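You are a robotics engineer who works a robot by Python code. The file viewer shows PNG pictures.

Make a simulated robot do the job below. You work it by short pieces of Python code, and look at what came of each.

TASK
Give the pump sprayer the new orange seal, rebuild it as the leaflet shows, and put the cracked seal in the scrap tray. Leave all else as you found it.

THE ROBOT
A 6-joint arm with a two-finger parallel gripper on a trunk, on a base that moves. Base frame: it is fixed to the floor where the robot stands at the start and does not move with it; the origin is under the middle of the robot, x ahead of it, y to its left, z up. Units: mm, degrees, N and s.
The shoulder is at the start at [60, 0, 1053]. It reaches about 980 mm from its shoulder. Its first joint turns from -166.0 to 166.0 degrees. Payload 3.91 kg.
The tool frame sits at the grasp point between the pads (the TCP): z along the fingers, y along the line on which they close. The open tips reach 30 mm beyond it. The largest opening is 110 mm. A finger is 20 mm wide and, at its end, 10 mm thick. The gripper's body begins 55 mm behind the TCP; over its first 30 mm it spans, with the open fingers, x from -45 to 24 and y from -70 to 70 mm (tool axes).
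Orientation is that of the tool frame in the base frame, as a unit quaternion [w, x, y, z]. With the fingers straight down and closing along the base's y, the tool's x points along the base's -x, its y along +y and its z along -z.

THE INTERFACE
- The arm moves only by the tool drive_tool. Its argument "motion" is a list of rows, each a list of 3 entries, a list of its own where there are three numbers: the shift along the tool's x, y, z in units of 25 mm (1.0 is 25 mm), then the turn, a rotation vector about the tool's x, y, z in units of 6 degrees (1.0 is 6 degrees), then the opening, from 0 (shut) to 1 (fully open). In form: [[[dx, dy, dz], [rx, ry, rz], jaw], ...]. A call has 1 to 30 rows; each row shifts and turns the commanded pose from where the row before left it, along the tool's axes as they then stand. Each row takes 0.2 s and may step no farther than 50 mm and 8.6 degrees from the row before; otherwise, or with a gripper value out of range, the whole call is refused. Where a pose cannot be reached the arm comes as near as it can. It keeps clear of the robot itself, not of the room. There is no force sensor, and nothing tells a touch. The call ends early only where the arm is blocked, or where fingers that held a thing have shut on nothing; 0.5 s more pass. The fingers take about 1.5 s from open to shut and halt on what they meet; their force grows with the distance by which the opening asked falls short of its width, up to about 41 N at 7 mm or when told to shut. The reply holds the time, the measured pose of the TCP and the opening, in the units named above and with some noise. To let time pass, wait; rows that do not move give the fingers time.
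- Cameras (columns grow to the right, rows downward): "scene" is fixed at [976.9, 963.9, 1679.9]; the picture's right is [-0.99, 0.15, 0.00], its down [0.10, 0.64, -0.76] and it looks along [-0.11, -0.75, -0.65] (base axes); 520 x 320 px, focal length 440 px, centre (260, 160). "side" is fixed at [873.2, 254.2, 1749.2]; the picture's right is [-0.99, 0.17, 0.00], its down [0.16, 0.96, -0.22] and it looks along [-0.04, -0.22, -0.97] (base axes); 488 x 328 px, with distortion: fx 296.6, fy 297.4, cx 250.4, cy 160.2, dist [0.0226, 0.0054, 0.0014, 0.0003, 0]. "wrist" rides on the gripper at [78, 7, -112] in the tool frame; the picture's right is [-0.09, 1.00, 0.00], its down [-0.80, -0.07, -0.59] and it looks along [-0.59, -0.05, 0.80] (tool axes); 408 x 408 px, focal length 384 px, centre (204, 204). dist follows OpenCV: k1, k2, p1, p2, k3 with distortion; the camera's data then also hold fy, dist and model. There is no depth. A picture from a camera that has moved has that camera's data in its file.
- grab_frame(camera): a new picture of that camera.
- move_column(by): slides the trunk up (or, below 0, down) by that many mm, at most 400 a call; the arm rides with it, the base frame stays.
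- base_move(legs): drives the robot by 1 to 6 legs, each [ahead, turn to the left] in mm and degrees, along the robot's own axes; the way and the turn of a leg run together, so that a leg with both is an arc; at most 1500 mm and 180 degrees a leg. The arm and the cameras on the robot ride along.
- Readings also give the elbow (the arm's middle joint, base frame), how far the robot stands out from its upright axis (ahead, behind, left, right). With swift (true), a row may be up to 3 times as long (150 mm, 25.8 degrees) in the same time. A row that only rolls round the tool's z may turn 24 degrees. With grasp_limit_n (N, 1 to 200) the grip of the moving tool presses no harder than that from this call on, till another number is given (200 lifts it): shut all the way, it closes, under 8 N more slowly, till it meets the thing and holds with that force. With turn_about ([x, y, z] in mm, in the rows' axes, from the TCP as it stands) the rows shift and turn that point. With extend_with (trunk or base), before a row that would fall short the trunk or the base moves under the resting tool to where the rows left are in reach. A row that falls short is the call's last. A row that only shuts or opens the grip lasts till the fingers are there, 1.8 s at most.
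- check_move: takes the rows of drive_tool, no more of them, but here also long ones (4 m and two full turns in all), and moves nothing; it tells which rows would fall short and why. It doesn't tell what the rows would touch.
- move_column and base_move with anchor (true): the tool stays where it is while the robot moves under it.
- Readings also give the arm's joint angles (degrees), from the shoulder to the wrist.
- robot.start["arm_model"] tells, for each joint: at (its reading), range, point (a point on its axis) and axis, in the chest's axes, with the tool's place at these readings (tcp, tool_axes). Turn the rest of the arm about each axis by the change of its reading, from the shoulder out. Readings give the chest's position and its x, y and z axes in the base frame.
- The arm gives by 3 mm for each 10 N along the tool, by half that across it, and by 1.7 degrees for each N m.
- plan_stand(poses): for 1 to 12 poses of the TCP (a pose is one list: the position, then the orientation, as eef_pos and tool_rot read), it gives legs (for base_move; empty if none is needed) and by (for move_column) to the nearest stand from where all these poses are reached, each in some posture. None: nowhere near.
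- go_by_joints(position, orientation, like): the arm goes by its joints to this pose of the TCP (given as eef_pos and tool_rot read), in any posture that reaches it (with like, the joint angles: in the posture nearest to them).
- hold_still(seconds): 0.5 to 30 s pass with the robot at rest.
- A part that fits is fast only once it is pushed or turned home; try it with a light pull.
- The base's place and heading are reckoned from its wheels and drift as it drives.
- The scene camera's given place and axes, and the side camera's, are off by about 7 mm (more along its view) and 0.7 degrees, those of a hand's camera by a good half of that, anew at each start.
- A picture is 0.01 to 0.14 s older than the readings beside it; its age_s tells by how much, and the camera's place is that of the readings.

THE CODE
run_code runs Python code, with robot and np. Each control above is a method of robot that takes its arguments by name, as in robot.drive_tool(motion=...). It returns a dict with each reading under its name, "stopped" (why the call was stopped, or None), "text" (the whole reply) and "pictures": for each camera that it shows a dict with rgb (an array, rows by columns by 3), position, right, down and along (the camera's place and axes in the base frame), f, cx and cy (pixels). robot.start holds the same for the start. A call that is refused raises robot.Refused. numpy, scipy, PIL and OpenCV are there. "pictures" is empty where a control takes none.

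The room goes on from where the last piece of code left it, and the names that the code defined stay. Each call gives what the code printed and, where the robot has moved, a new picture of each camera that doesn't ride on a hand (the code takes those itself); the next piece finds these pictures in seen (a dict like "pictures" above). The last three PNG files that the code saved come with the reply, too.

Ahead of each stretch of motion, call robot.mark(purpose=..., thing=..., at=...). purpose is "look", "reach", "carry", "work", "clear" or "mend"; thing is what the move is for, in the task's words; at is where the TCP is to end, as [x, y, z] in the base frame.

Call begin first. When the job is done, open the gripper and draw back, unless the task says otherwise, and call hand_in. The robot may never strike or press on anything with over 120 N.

Request:
begin()

```text
The code runs in /workdir/runs/start0.
t: 0.0
eef_pos: [473.2, -149.0, 919.7]
tool_rot: [-0.001, 0.0, 1.0, 0.0]
width: 109.8
joint angles: [19.9, 23.5, 0.0, 121.1, 0.0, 35.4, -19.9]
elbow: [242.5, -64.5, 1401.3]
trunk travel left (down, up): [-478.0, 132.0]
robot x, y, heading: [1.2, -1.8, 0.0]
stands out: [530.0, 260.0, 263.0, 263.0]
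chest position: [0.7, 1.1, 1053.2]
chest axes: [[1.0, 0.0, -0.0001], [0.0, 1.0, 0.0], [0.0001, 0.0, 1.0]]
at 0 s; pictures: scene, side
```

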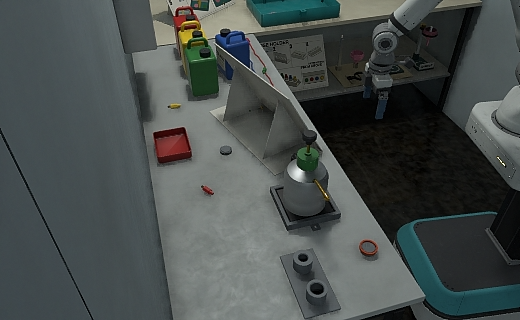

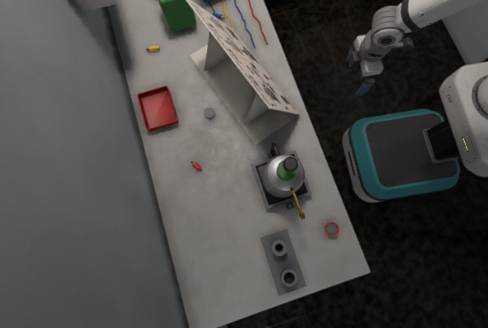

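```python
import numpy as np, cv2
from PIL import Image
print(robot.start.keys())
print(robot.start['arm_model'])
print(robot.start['text'])
def save(p,name,s=3,crop=None):
    im=Image.fromarray(np.asarray(p['rgb'] if isinstance(p,dict) else p).astype(np.uint8))
    if crop: im=im.crop(crop)
    im=im.resize((int(im.width*s),int(im.height*s)),Image.BICUBIC); im.save(name)
P={}
for c in ['scene','side','wrist']:
    r=robot.grab_frame(camera=c); p=r['pictures'][c]; P[c]=p
    print(c,{k:v for k,v in p.items() if k!='rgb'})
    save(p,c+'.png',3 if c!='wrist' else 2)
```

```text
dict_keys(['stopped', 'text', 't', 'eef_pos', 'tool_rot', 'width', 'joint angles', 'elbow', 'trunk travel left (down, up)', 'robot x, y, heading', 'stands out', 'chest position', 'chest axes', 'pictures', 'arm_model'])
{'at': [19.9, 23.5, 0.0, 121.12, -0.01, 35.37, -19.9], 'range': [[-164.0, 164.0], [-84.0, 118.0], [0.0, 0.0], [2.0, 147.0], [-164.0, 164.0], [-115.0, 115.0], [-172.0, 172.0]], 'point': [[59.9, 0.0, -159.8], [59.9, 0.0, 0.2], [104.9, -16.3, 110.2], [242.4, -66.1, 351.9], [335.9, -99.9, 277.3], [472.8, -149.5, 72.1], [472.8, -149.5, 2.1]], 'axis': [[0.0001, 0.0, -1.0], [0.3404, 0.9403, 0.0], [0.0, 0.0, 0.0], [0.3404, 0.9403, 0.0], [0.5444, -0.1971, -0.8153], [0.3404, 0.9403, 0.0], [0.0001, 0.0, -1.0]], 'slides': [False, False, False, False, False, False, False], 'tcp': [472.8, -149.5, -132.9], 'tool_axes': [[-1.0, 0.0, -0.0001], [0.0, 1.0, 0.0], [0.0001, 0.0, -1.0]]}
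t: 0.0
eef_pos: [473.2, -149.0, 919.7]
tool_rot: [-0.001, 0.0, 1.0, 0.0]
width: 109.8
joint angles: [19.9, 23.5, 0.0, 121.1, 0.0, 35.4, -19.9]
elbow: [242.5, -64.5, 1401.3]
trunk travel left (down, up): [-478.0, 132.0]
robot x, y, heading: [1.2, -1.8, 0.0]
stands out: [530.0, 260.0, 263.0, 263.0]
chest position: [0.7, 1.1, 1053.2]
chest axes: [[1.0, 0.0, -0.0001], [0.0, 1.0, 0.0], [0.0001, 0.0, 1.0]]
scene {'position': array([ 976.9,  963.9, 1679.9]), 'right': array([-0.989,  0.148,  0.   ]), 'down': array([ 0.0964,  0.6445, -0.7585]), 'along': array([-0.1123, -0.7501, -0.6517]), 'f': 439.6, 'cx': 260.0, 'cy': 160.0, 'age_s': 0.116}
side {'position': array([ 873.2,  254.2, 1749.2]), 'right': array([-0.9862,  0.1658,  0.    ]), 'down': array([ 0.1616,  0.9613, -0.2232]), 'along': array([-0.037 , -0.2201, -0.9748]), 'f': 296.6, 'cx': 250.4, 'cy': 160.2, 'fy': 297.4, 'dist': array([0.0226, 0.0054, 0.0014, 0.0003, 0.    ]), 'model': 'radial', 'age_s': 0.085}
wrist {'position': array([ 395.2, -143.8, 1032.1]), 'right': array([ 0.0899,  0.9959, -0.0011]), 'down': array([ 0.8012, -0.0717,  0.5942]), 'along': array([ 0.5917, -0.0542, -0.8044]), 'f': 384.3, 'cx': 204.0, 'cy': 204.0, 'age_s': 0.033}
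at 0 s; pictures: scene.png, side.png, wrist.png
```

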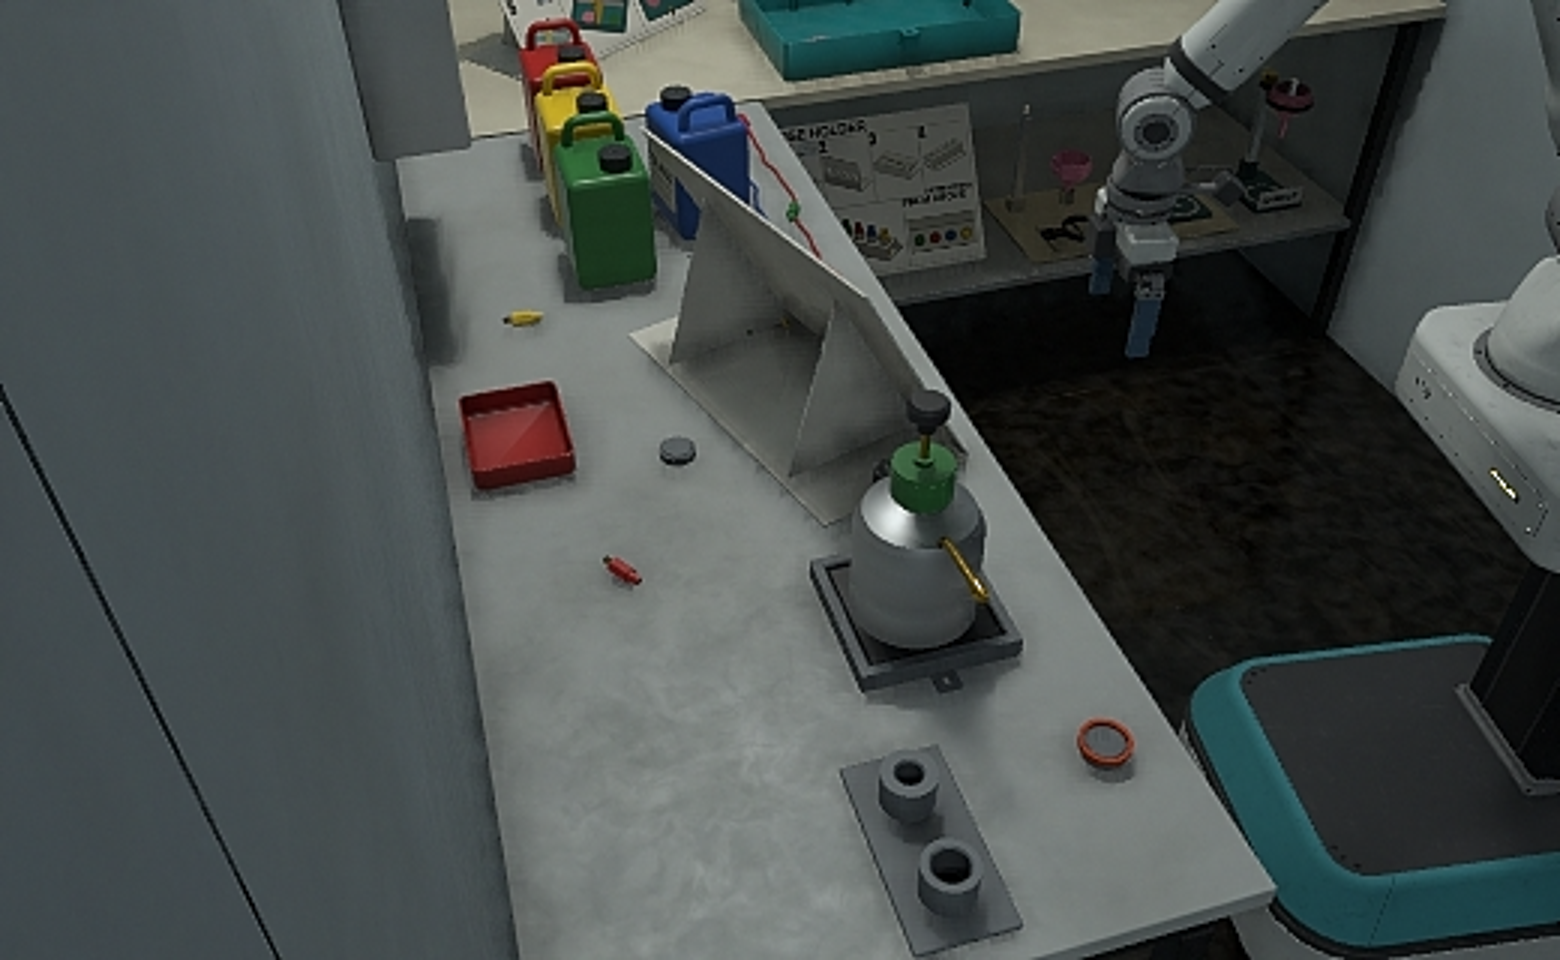

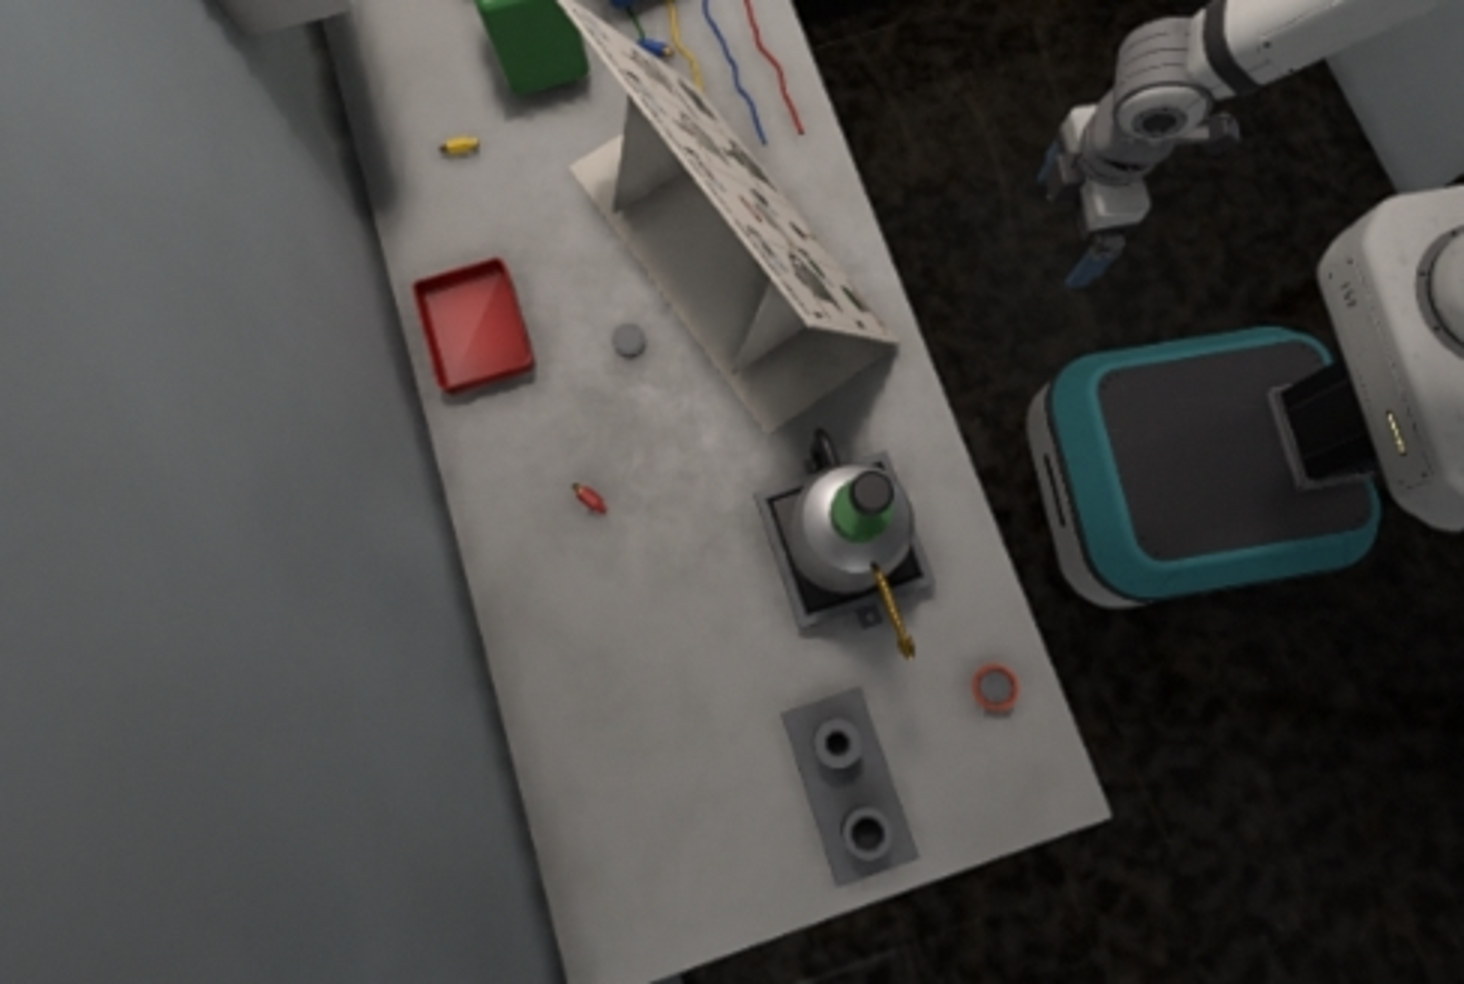

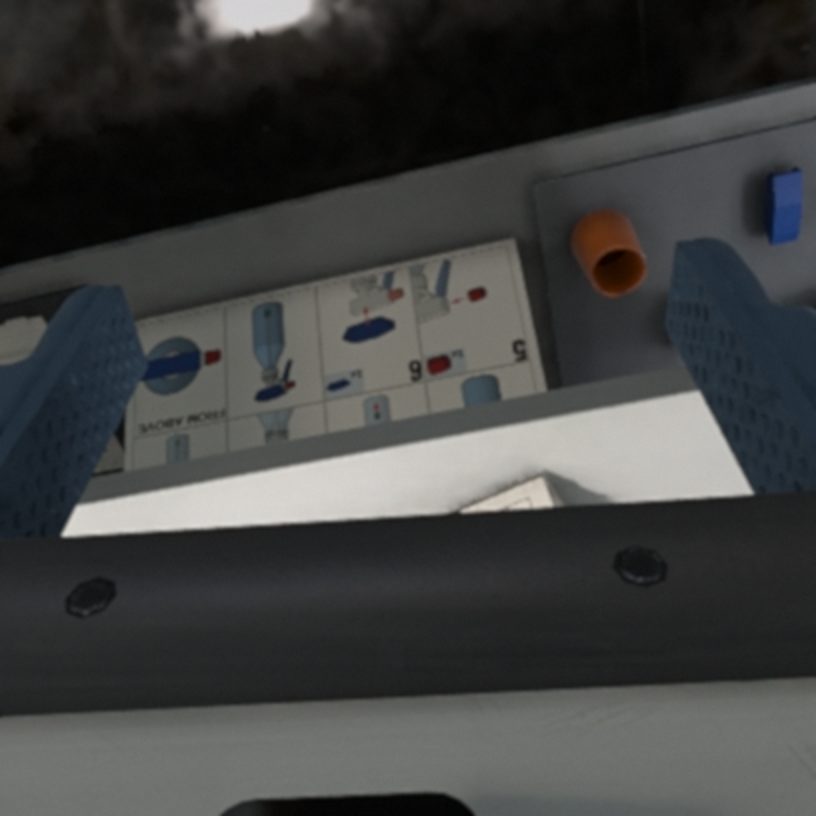

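```python
from scipy.spatial.transform import Rotation as Rot
def ray(p,u,v):
    fx=p['f']; fy=p.get('fy',fx)
    if 'dist' in p:
        K=np.array([[fx,0,p['cx']],[0,fy,p['cy']],[0,0,1]])
        x,y=cv2.undistortPoints(np.array([[[u,v]]],float),K,np.array(p['dist']))[0,0]
    else:
        x=(u-p['cx'])/fx; y=(v-p['cy'])/fy
    d=x*np.array(p['right'])+y*np.array(p['down'])+np.array(p['along'])
    return np.array(p['position'],float),d/np.linalg.norm(d)
def proj(p,X):
    X=np.atleast_2d(X)-np.array(p['position'])
    x=X@p['right']/(X@p['along']); y=X@p['down']/(X@p['along'])
    if 'dist' in p:
        k1,k2,p1,p2,k3=p['dist']; r2=x*x+y*y; k=1+k1*r2+k2*r2**2+k3*r2**3
        x,y=x*k+2*p1*x*y+p2*(r2+2*x*x), y*k+p1*(r2+2*y*y)+2*p2*x*y
    return np.c_[p['f']*x+p['cx'],p.get('fy',p['f'])*y+p['cy']]
def tri(*obs):
    A=np.zeros((3,3));b=np.zeros(3);rs=[]
    for p,u,v in obs:
        o,d=ray(p,u,v); M=np.eye(3)-np.outer(d,d); A+=M;b+=M@o; rs.append((o,M))
    X=np.linalg.solve(A,b)
    return X.round(1),[round(float(np.linalg.norm(M@(X-o))),1) for o,M in rs]
def onz(p,u,v,z):
    o,d=ray(p,u,v); return (o+d*(z-o[2])/d[2]).round(1)
def avg(cam,n=8):
    ps=[robot.grab_frame(camera=cam)['pictures'][cam] for i in range(n)]
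    p=dict(ps[-1]); p['rgb']=np.mean([q['rgb'].astype(float) for q in ps],0)
    for k in ['position','right','down','along']: p[k]=np.mean([q[k] for q in ps],0)
    return p
S0=avg('scene');D0=avg('side')
pairs={'knob':((929,404),(872,492)),'ring':((1106,741),(995,687)),'st1':((908,772),(837,743)),'st2':((950,863),(867,833)),'disc':((677,448),(628,340)),
'tablecorner':((1275,887),(1111,816)),'plateA':((840,770),(782,713)),'plateB':((936,745),(861,688)),'plateC':((1022,928),(918,858)),'plateD':((915,953),(838,885)),
'leafTopNear':((866,296),(808,324)),'leafTopFar':((647,130),(557,0)),'leafbaseA':((629,336),(571,168)),'leafbaseB':((828,526),(768,432)),'leafbot':((967,455),(897,345)),
'trayA':((459,397),(414,279)),'trayB':((555,381),(501,259)),'trayC':((575,452),(534,368)),'trayD':((472,473),(444,393)),'nozzle':((982,597),(908,653)),'red':((622,571),(590,498)),'yellow':((523,319),(460,146)),
'fixA':((811,562),(755,496)),'fixC':((1022,640),(934,587)),'fixD':((863,677),(802,626))}
for k,(a,b) in pairs.items():
    print(k,tri((S0,a[0]/3,a[1]/3),(D0,b[0]/3,b[1]/3)))
save(S0,'a.png',8,(250,115,400,320));save(D0,'b.png',8,(235,130,360,305)); save(D0,'c.png',8,(175,0,310,150))
```

```text
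knob (array([ 735.2,  115.9, 1010.9]), [10.6, 10.6])
ring (array([606.2, 300.7, 772.5]), [10.9, 10.9])
st1 (array([786.4, 326.8, 800.9]), [10.0, 10.0])
st2 (array([773.5, 415.6, 802.3]), [9.7, 9.7])
disc (array([ 936.6, -151.9,  774.7]), [13.6, 13.6])
tablecorner (array([514.8, 448.1, 757.9]), [9.3, 9.3])
plateA (array([835.2, 289.8, 764.9]), [10.5, 10.5])
plateB (array([748.1, 278.1, 766.7]), [9.5, 9.5])
plateC (array([722.9, 454.4, 762.2]), [9.3, 9.3])
plateD (array([809.4, 464.9, 767.1]), [9.3, 9.3])
leafTopNear (array([ 760.7,  -37.5, 1022.4]), [13.0, 13.0])
leafTopFar (array([ 935.2, -383.9, 1035.7]), [13.7, 13.7])
leafbaseA (array([ 975.1, -387.9,  766.2]), [14.2, 14.2])
leafbaseB (array([793.3, -20.8, 757.5]), [13.7, 13.7])
leafbot (array([626.8, -97.7, 767.4]), [13.6, 13.6])
trayA (array([1169.2, -258. ,  793.2]), [12.7, 12.7])
trayB (array([1064.1, -262.2,  800.6]), [14.9, 14.9])
trayC (array([1043.1, -122.9,  806.5]), [12.4, 12.4])
trayD (array([1148.1, -113.4,  799.3]), [10.6, 10.6])
nozzle (array([716.2, 251.4, 915.9]), [10.2, 10.2])
red (array([1005.5,   25.4,  770.6]), [12.3, 12.3])
yellow (array([1102.3, -430.6,  777.2]), [14.9, 14.9])
fixA (array([823.1,  56.5, 784.6]), [12.4, 12.4])
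fixC (array([649.4, 187.2, 784.2]), [11.8, 11.8])
fixD (array([798.8, 204. , 779.6]), [10.4, 10.4])
at 0 s; pictures: a.png, b.png, c.png
```

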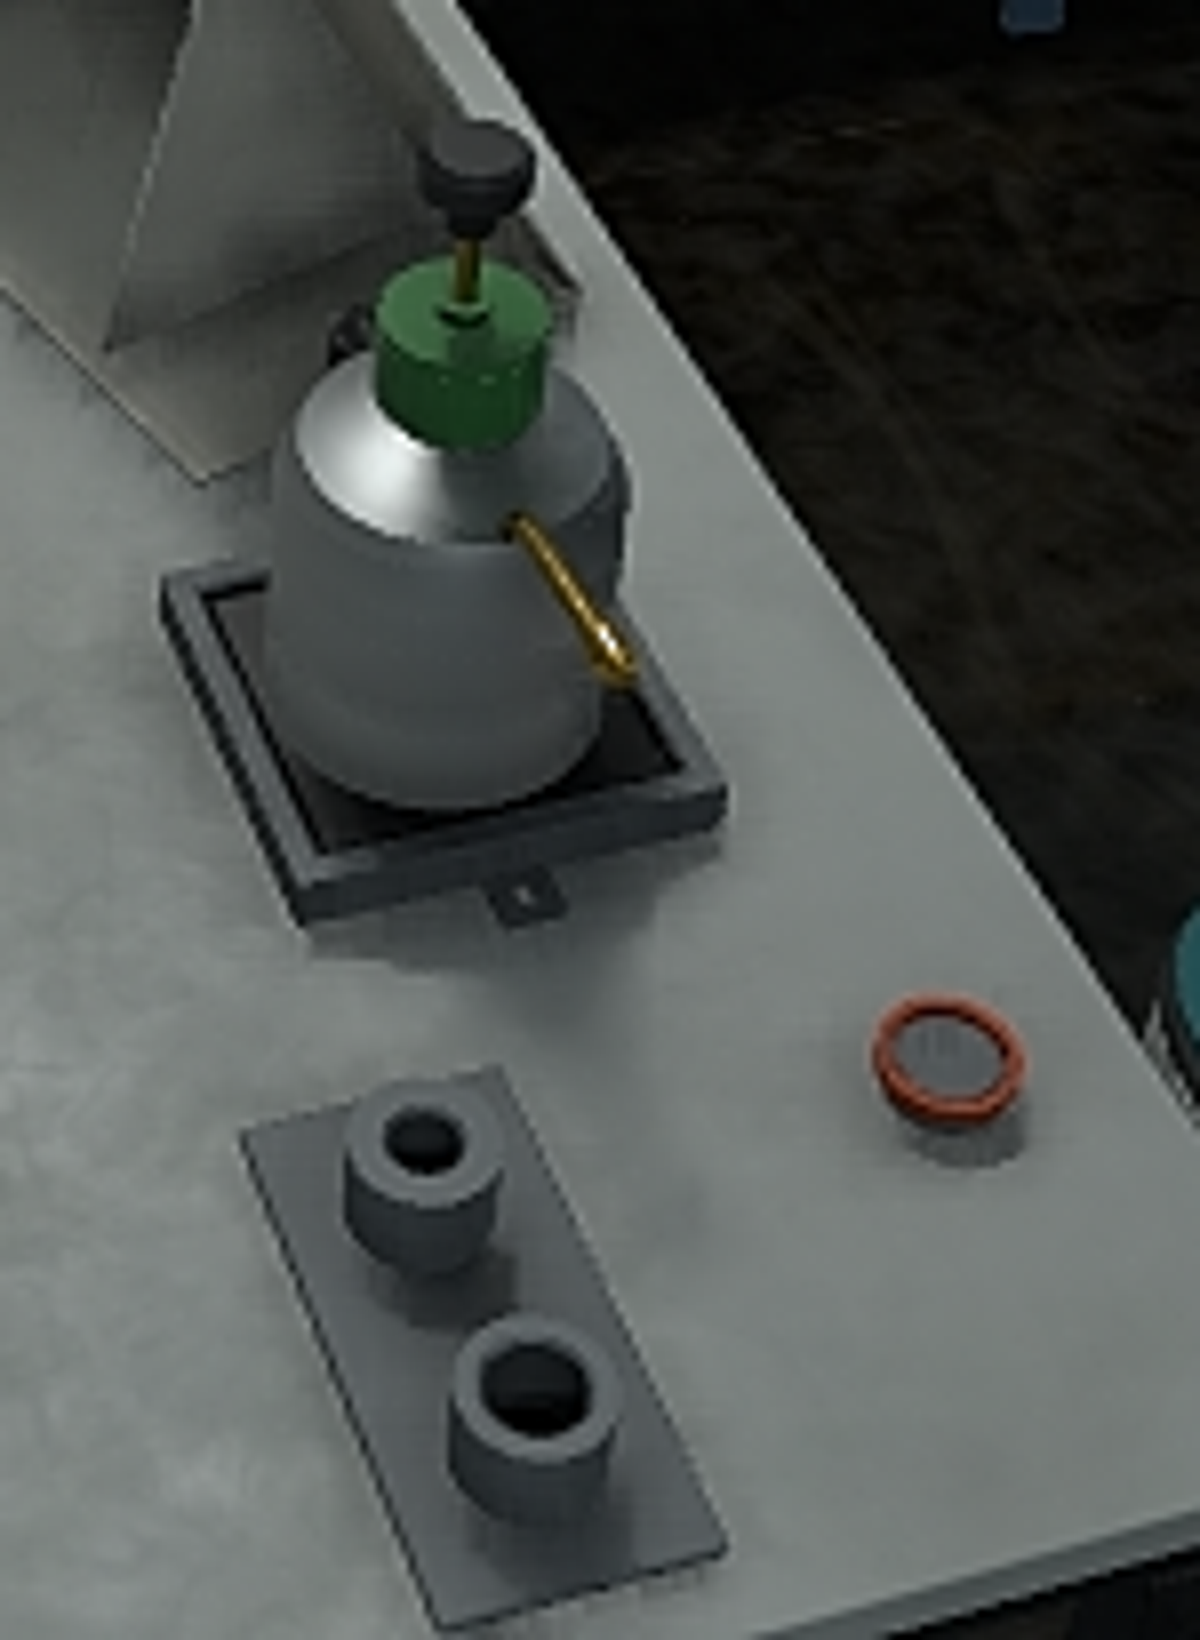

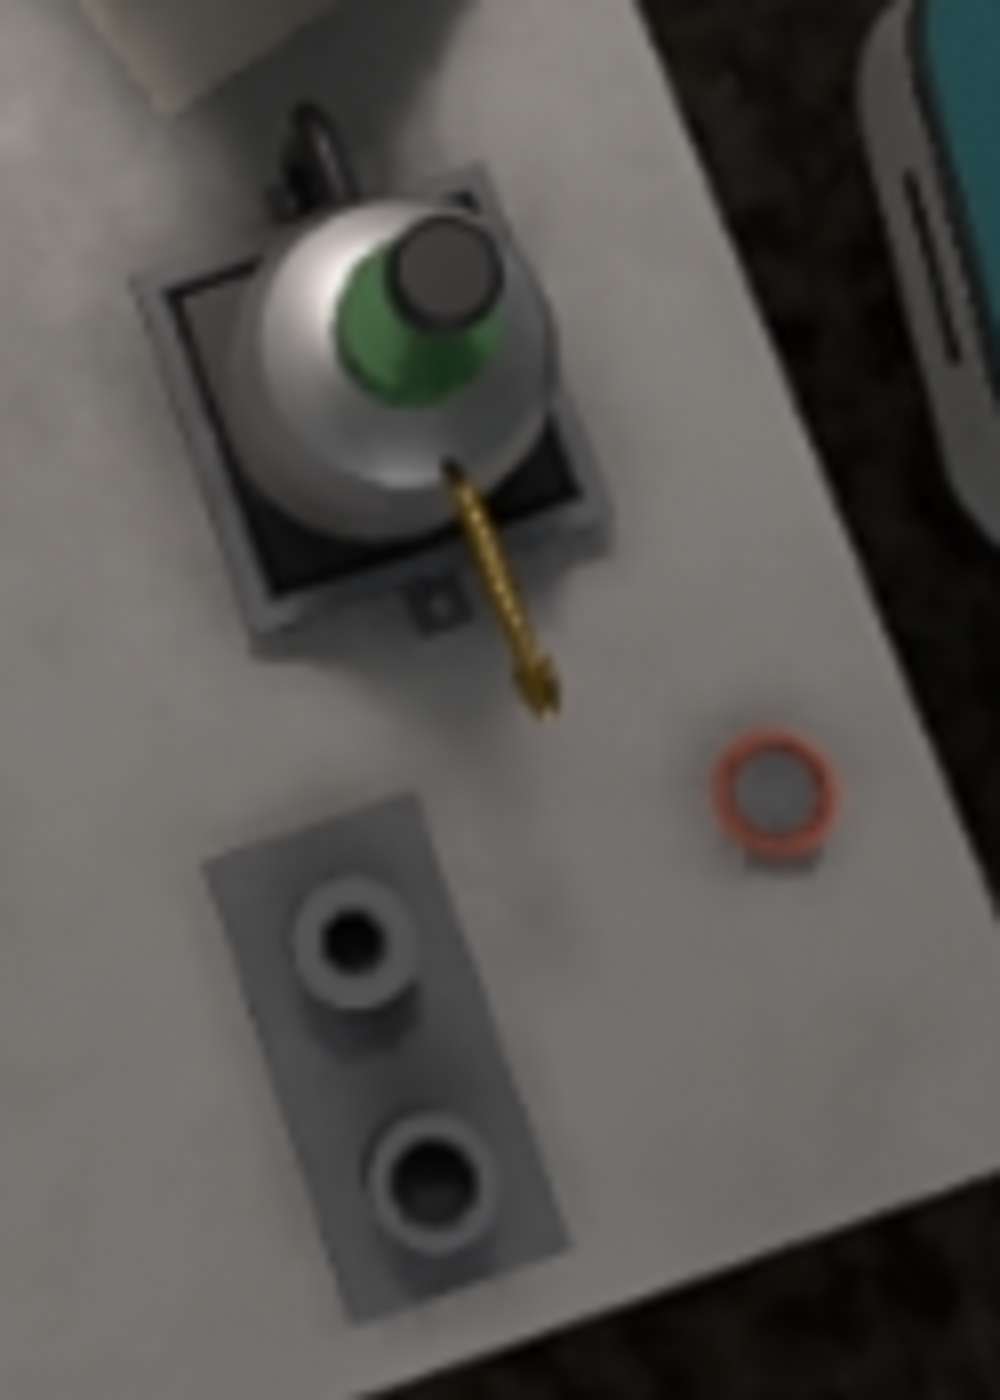

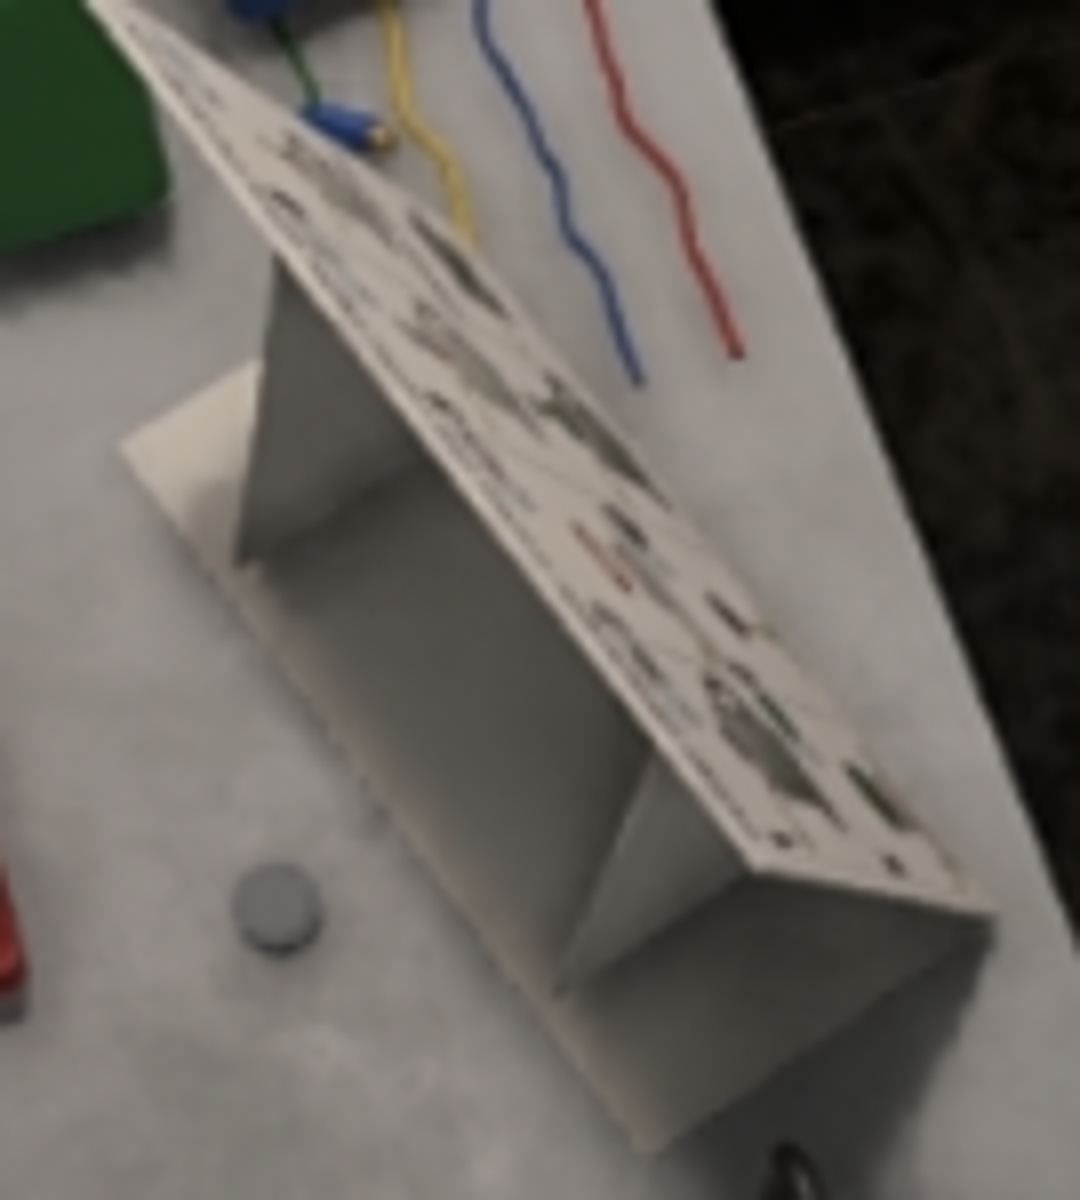

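```python
from scipy.spatial.transform import Slerp
def q2R(q): return Rot.from_quat([q[1],q[2],q[3],q[0]])
def R2q(R):
    x,y,z,w=R.as_quat(); return [float(w),float(x),float(y),float(z)]
RD=Rot.from_matrix(np.diag([-1.,1,-1]))
def ori(yaw=0,tilt=0,roll=0):
    # yaw about base z (ccw from above), tilt: fingers lean outward, roll about tool z
    return Rot.from_euler('z',yaw,degrees=True)*Rot.from_euler('y',-tilt,degrees=True)*RD*Rot.from_euler('z',roll,degrees=True)
class C: pass
C.p=np.array([473.0,-149.3,920.0]); C.R=RD; C.j=1.0; C.last=robot.start
def rows_from(poses,p0=None,R0=None):
    p=C.p.copy() if p0 is None else p0; R=C.R if R0 is None else R0; rows=[]
    for (q,S,j) in poses:
        d=R.inv().apply(np.array(q)-p)/25; w=(R.inv()*S).as_rotvec(degrees=True)/6
        rows.append([[float(x) for x in d],[float(x) for x in w],float(j)]); p=np.array(q,float);R=S
    return rows
def path(wps,step=35,ang=7.5,blend=40,ease=True,p0=None,R0=None,j0=None):
    # wps: list of (pos,R,jaw); rounded corners, even pace
    pts=[(C.p.copy() if p0 is None else np.array(p0,float),C.R if R0 is None else R0,C.j if j0 is None else j0)]
    for w in wps:
        pts.append((np.array(w[0],float),w[1] if len(w)>1 and w[1] is not None else pts[-1][1],w[2] if len(w)>2 and w[2] is not None else pts[-1][2]))
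    n=len(pts)-1; N=200
    ts=np.linspace(0,n,n*N+1); Pp=np.array([p[0] for p in pts])
    X=np.c_[[np.interp(ts,range(n+1),Pp[:,k]) for k in range(3)]].T
    for i in range(1,n):
        La=np.linalg.norm(Pp[i]-Pp[i-1]);Lb=np.linalg.norm(Pp[i+1]-Pp[i])
        b=min(blend,La*.5,Lb*.5)
        if b<1: continue
        ia=int(round(i*N-N*b/La)); ib=int(round(i*N+N*b/Lb))
        A=X[ia].copy();B=X[ib].copy()
        s=np.r_[np.linspace(0,.5,i*N-ia,endpoint=False),np.linspace(.5,1,ib-i*N+1)][:,None]
        X[ia:ib+1]=(1-s)**2*A+2*s*(1-s)*Pp[i]+s*s*B
    sl=Slerp(range(n+1),Rot.concatenate([p[1] for p in pts])); Rs=sl(ts)
    dc=np.maximum(np.linalg.norm(np.diff(X,axis=0),axis=1)/step,np.degrees((Rs[:-1].inv()*Rs[1:]).magnitude())/ang)+1e-9
    c=np.r_[0,np.cumsum(dc)]
    m=max(1,int(np.ceil(c[-1]-1e-4)))
    w=np.ones(m)
    if ease and m>=2: w=np.r_[.5,np.ones(m-1),.5]
    u=np.cumsum(w)/w.sum()*c[-1]
    tt=np.clip(np.interp(u,c,ts),0,n)
    return [(np.array([np.interp(t,ts,X[:,k]) for k in range(3)]),sl(t),float(np.interp(t,range(n+1),[p[2] for p in pts]))) for t in tt]
def show(r):
    C.last=r
    R=q2R(r['tool_rot'])
    print('t',r['t'],'pos',r['eef_pos'],'err',(np.array(r['eef_pos'])-C.p).round(1),'rot err(base)',(R*C.R.inv()).as_rotvec(degrees=True).round(2),'w',r['width'],'J',r['joint angles'],'stopped',r['stopped'])
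def run(poses,**kw):
    for i in range(0,len(poses),30):
        ch=poses[i:i+30]
        r=robot.drive_tool(motion=rows_from(ch),**kw)
        C.p,C.R,C.j=np.array(ch[-1][0],float),ch[-1][1],ch[-1][2]
        show(r)
        if r['stopped']:
            print(r['text']); C.p=np.array(r['eef_pos']);C.R=q2R(r['tool_rot']); break
    return r
def chk(poses):
    r=robot.check_move(motion=rows_from(poses)[:30]); print(len(poses),r['text'])
W=P['wrist']; R0=q2R(robot.start['tool_rot'])
camT={k:R0.inv().apply(W[k]) for k in ['right','down','along']}; camT['position']=np.array([78,7,-112.])
print(camT, R0.inv().apply(W['position']-np.array(robot.start['eef_pos'])))
def wcam(p,R):
    d={k:R.apply(camT[k]) for k in ['right','down','along']}; d['position']=np.array(p)+R.apply(camT['position']); d.update(f=384.3,cx=204,cy=204); return d
leaf=np.array([[761,-37,1022],[945,-405,1025],[810,-465,767],[627,-98,767]])
for p,y,t in [((480,-270,1100),8,33),((490,-300,1100),14,33),((480,-220,1100),2,32),((490,-340,1100),20,33)]:
    c=wcam(p,ori(y,t)); print(p,y,t,c['position'].round(),proj(c,leaf).round().tolist())
chk(path([((490,-300,1100),ori(14,33),1)]))
```

```text
{'right': array([-8.99020202e-02,  9.95900000e-01,  9.20197980e-04]), 'down': array([-0.80001   , -0.0717    , -0.59580121]), 'along': array([-0.59330761, -0.0542    ,  0.80321499]), 'position': array([  78.,    7., -112.])} [  78.22464378    5.2        -112.24377536]
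(480, -270, 1100) 8 33 [ 354. -281. 1151.] [[386.0, 219.0], [94.0, 265.0], [41.0, 67.0], [343.0, -50.0]]
(490, -300, 1100) 14 33 [ 366. -324. 1151.] [[380.0, 223.0], [79.0, 262.0], [32.0, 53.0], [352.0, -41.0]]
(480, -220, 1100) 2 32 [ 354. -217. 1154.] [[378.0, 218.0], [96.0, 273.0], [38.0, 84.0], [314.0, -57.0]]
(490, -340, 1100) 20 33 [ 369. -377. 1151.] [[373.0, 230.0], [73.0, 261.0], [35.0, 45.0], [361.0, -18.0]]
8 every row is in reach
at 0 s; pictures: scene, side
```

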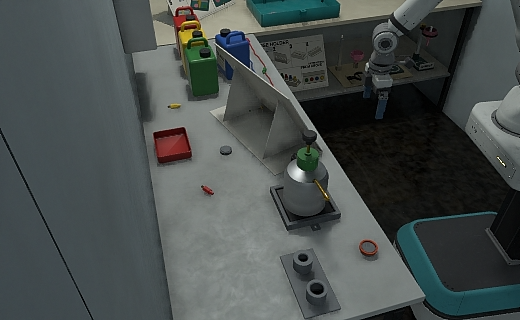

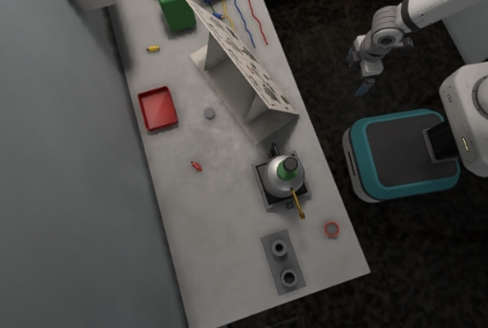

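```python
import itertools
vis=np.ones((408,408),np.uint8)
cv2.fillPoly(vis,[np.array([[0,182],[42,142],[62,142],[73,182],[31,269],[377,247],[333,165],[338,119],[362,119],[385,152],[408,152],[408,408],[0,408]])],0)
g=np.array([leaf[0]*(1-a)*(1-b)+leaf[1]*a*(1-b)+leaf[2]*a*b+leaf[3]*(1-a)*b for a in np.linspace(0,1,15) for b in np.linspace(0,1,11)])
res=[]
for x,y,z,yw,t in itertools.product(range(400,520,20),range(-420,-150,40),range(1020,1220,40),range(-4,34,3),range(16,46,3)):
    uv=proj(wcam((x,y,z),ori(yw,t)),g).astype(int)
    ok=(uv>=0).all(1)&(uv<408).all(1); f=vis[uv[ok,1],uv[ok,0]].sum()/len(g)
    if f>0.97:
        a=cv2.contourArea(proj(wcam((x,y,z),ori(yw,t)),leaf).astype(np.float32)); res.append((a,f,x,y,z,yw,t))
res.sort(reverse=True)
for y in range(-420,-150,40): print([r for r in res if r[3]==y][:2])
```

```text
[(63301.605960677756, np.float64(0.9757575757575757), 460, -420, 1100, 32, 40), (59106.03942416822, np.float64(0.9757575757575757), 440, -420, 1100, 29, 40)]
[(58430.6542799896, np.float64(0.9818181818181818), 420, -380, 1100, 26, 40), (58345.74397572286, np.float64(0.9757575757575757), 480, -380, 1180, 29, 28)]
[(58778.8364402357, np.float64(0.9757575757575757), 420, -340, 1100, 20, 37), (58446.51570489803, np.float64(0.9818181818181818), 400, -340, 1060, 20, 43)]
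[(56271.66211419289, np.float64(0.9757575757575757), 460, -300, 1180, 17, 25), (55486.10300348633, np.float64(0.9757575757575757), 400, -300, 1100, 14, 37)]
[(55178.33339184168, np.float64(0.9757575757575757), 400, -260, 1100, 8, 37), (54649.68763545519, np.float64(0.9757575757575757), 420, -260, 1140, 11, 31)]
[(53964.16093115123, np.float64(0.9757575757575757), 400, -220, 1100, 5, 37), (49666.712080996906, np.float64(0.9757575757575757), 400, -220, 1140, 5, 31)]
[(53474.33286309548, np.float64(0.9757575757575757), 400, -180, 1060, -1, 40), (53240.81670300936, np.float64(0.9757575757575757), 400, -180, 1060, -4, 40)]
at 0 s; pictures: none, as the robot has not moved
```

```python
ps=path([((440,-280,1160),ori(14,28),1)])
chk(ps)
robot.mark(purpose='look',thing='leaflet',at=[440,-280,1160])
r=run(ps)
W1=avg('wrist',16)
im=np.rot90(W1['rgb'],2); save(im,'w.png',4)
```

```text
9 every row is in reach
t 2.3 pos [440.2, -279.9, 1160.2] err [0.2 0.1 0.2] rot err(base) [ 0.23  0.04 -0.21] w 109.8 J [46.6, 3.6, 0.0, 109.2, 29.6, 56.5, -74.7] stopped None
at 2 s; pictures: scene, side, w.png
```

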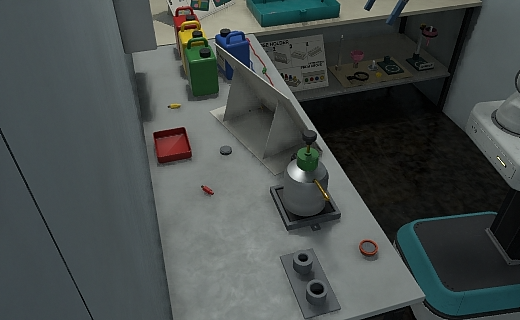

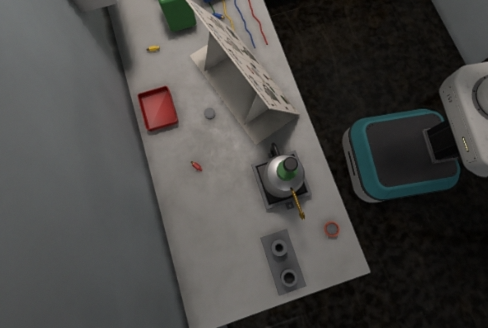

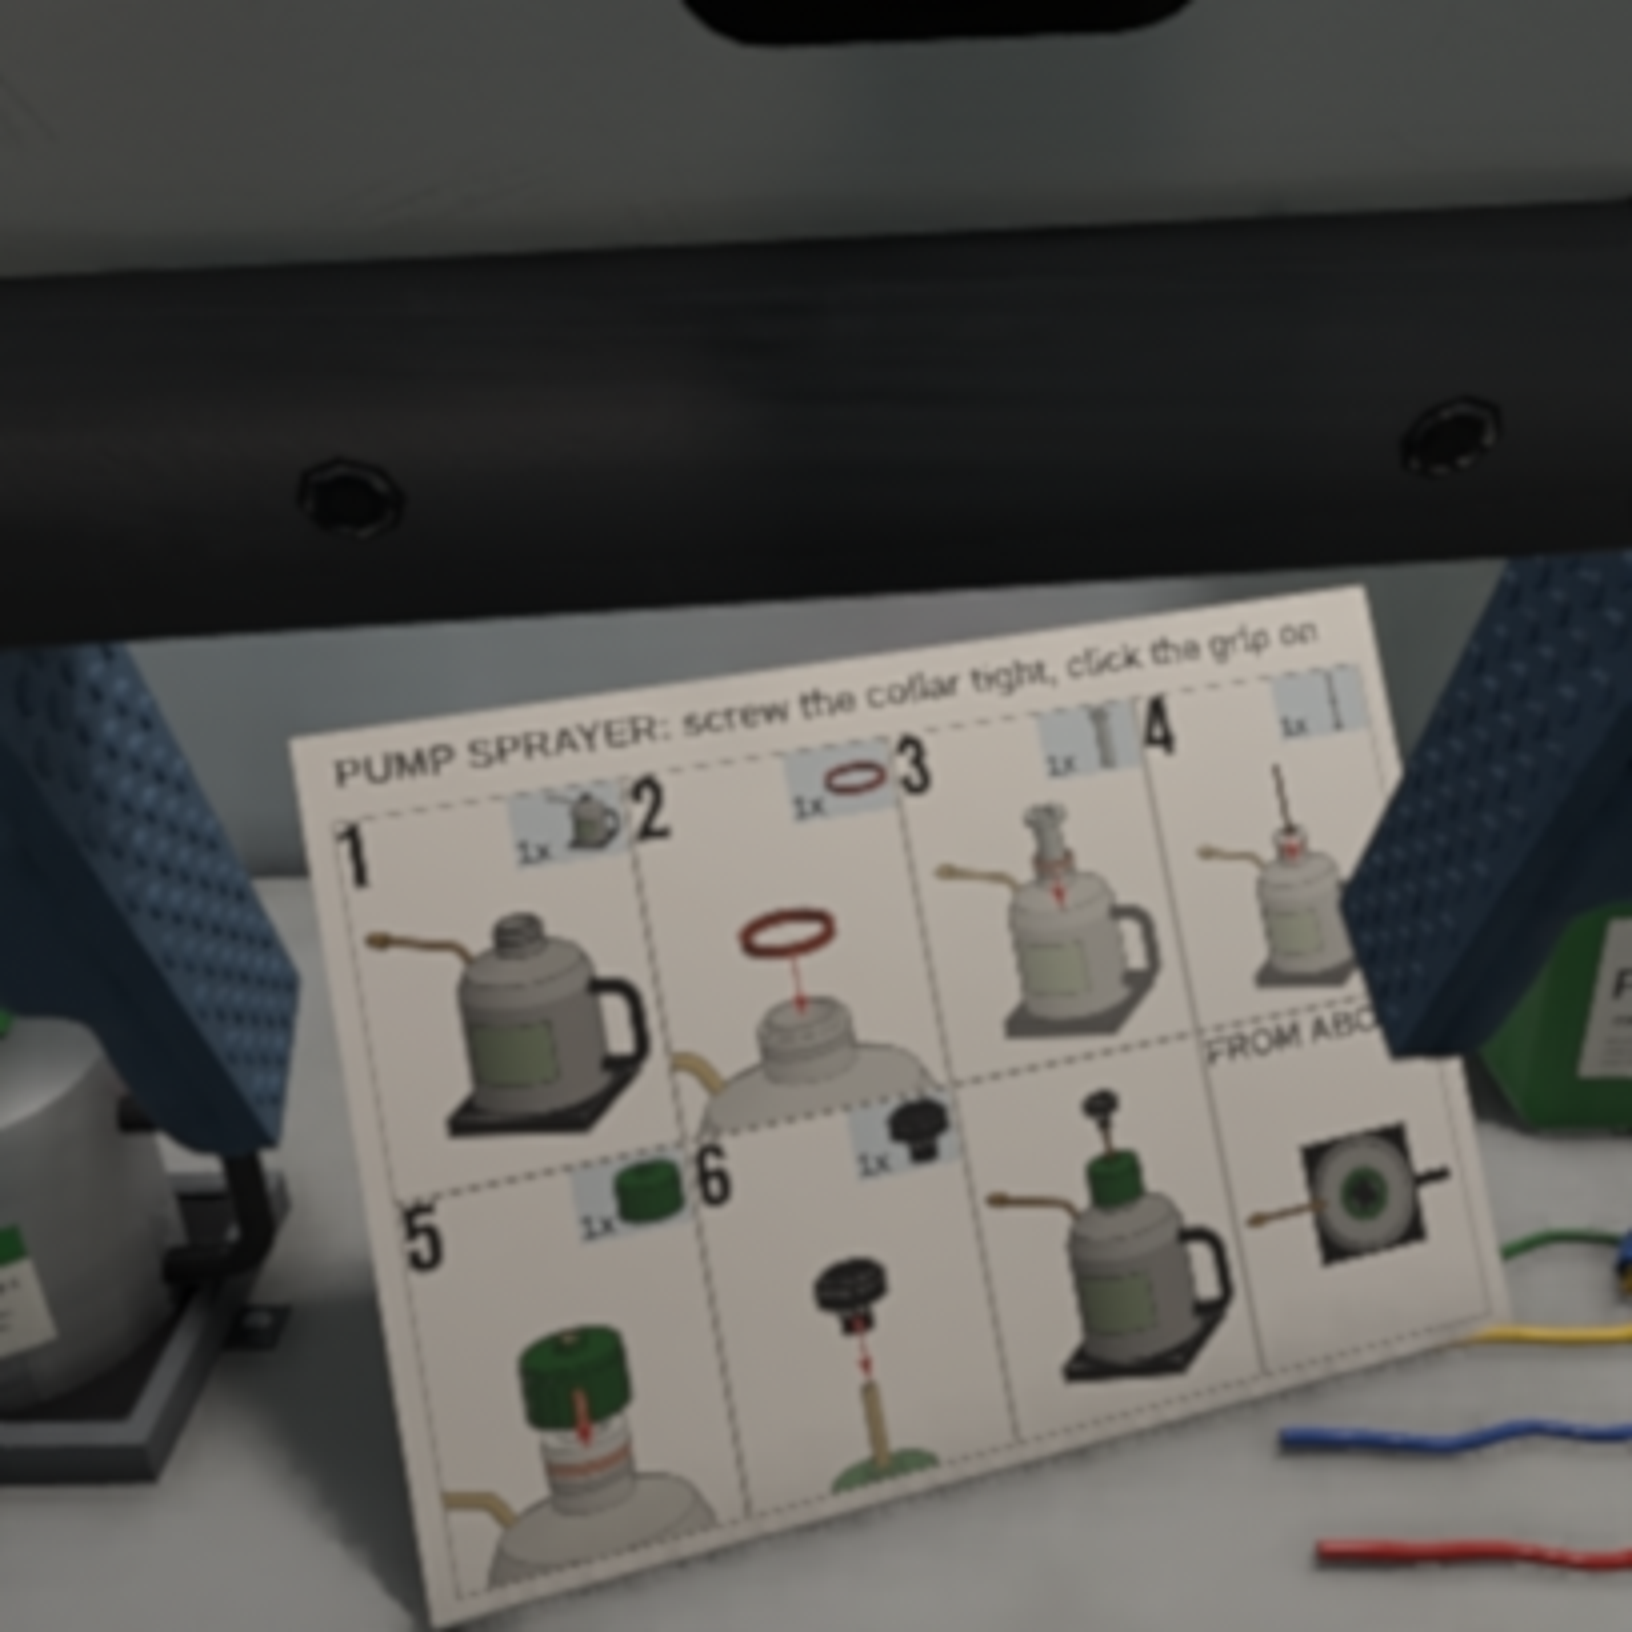

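```python
W1=avg('wrist',40)
def sharp(a,s=1.0,k=1.2):
    a=np.asarray(a,float); return np.clip(a+k*(a-cv2.GaussianBlur(a,(0,0),s)),0,255)
im=sharp(np.ascontiguousarray(np.rot90(W1['rgb'],2)),1.0,1.8)*1.2
im=np.clip(im,0,255)
save(im,'a.png',12,(220,160,350,265)); save(im,'b.png',10,(95,265,250,405)); save(im,'c.png',10,(85,180,240,290))
```

```text
at 2 s; pictures: a.png, b.png, c.png
```

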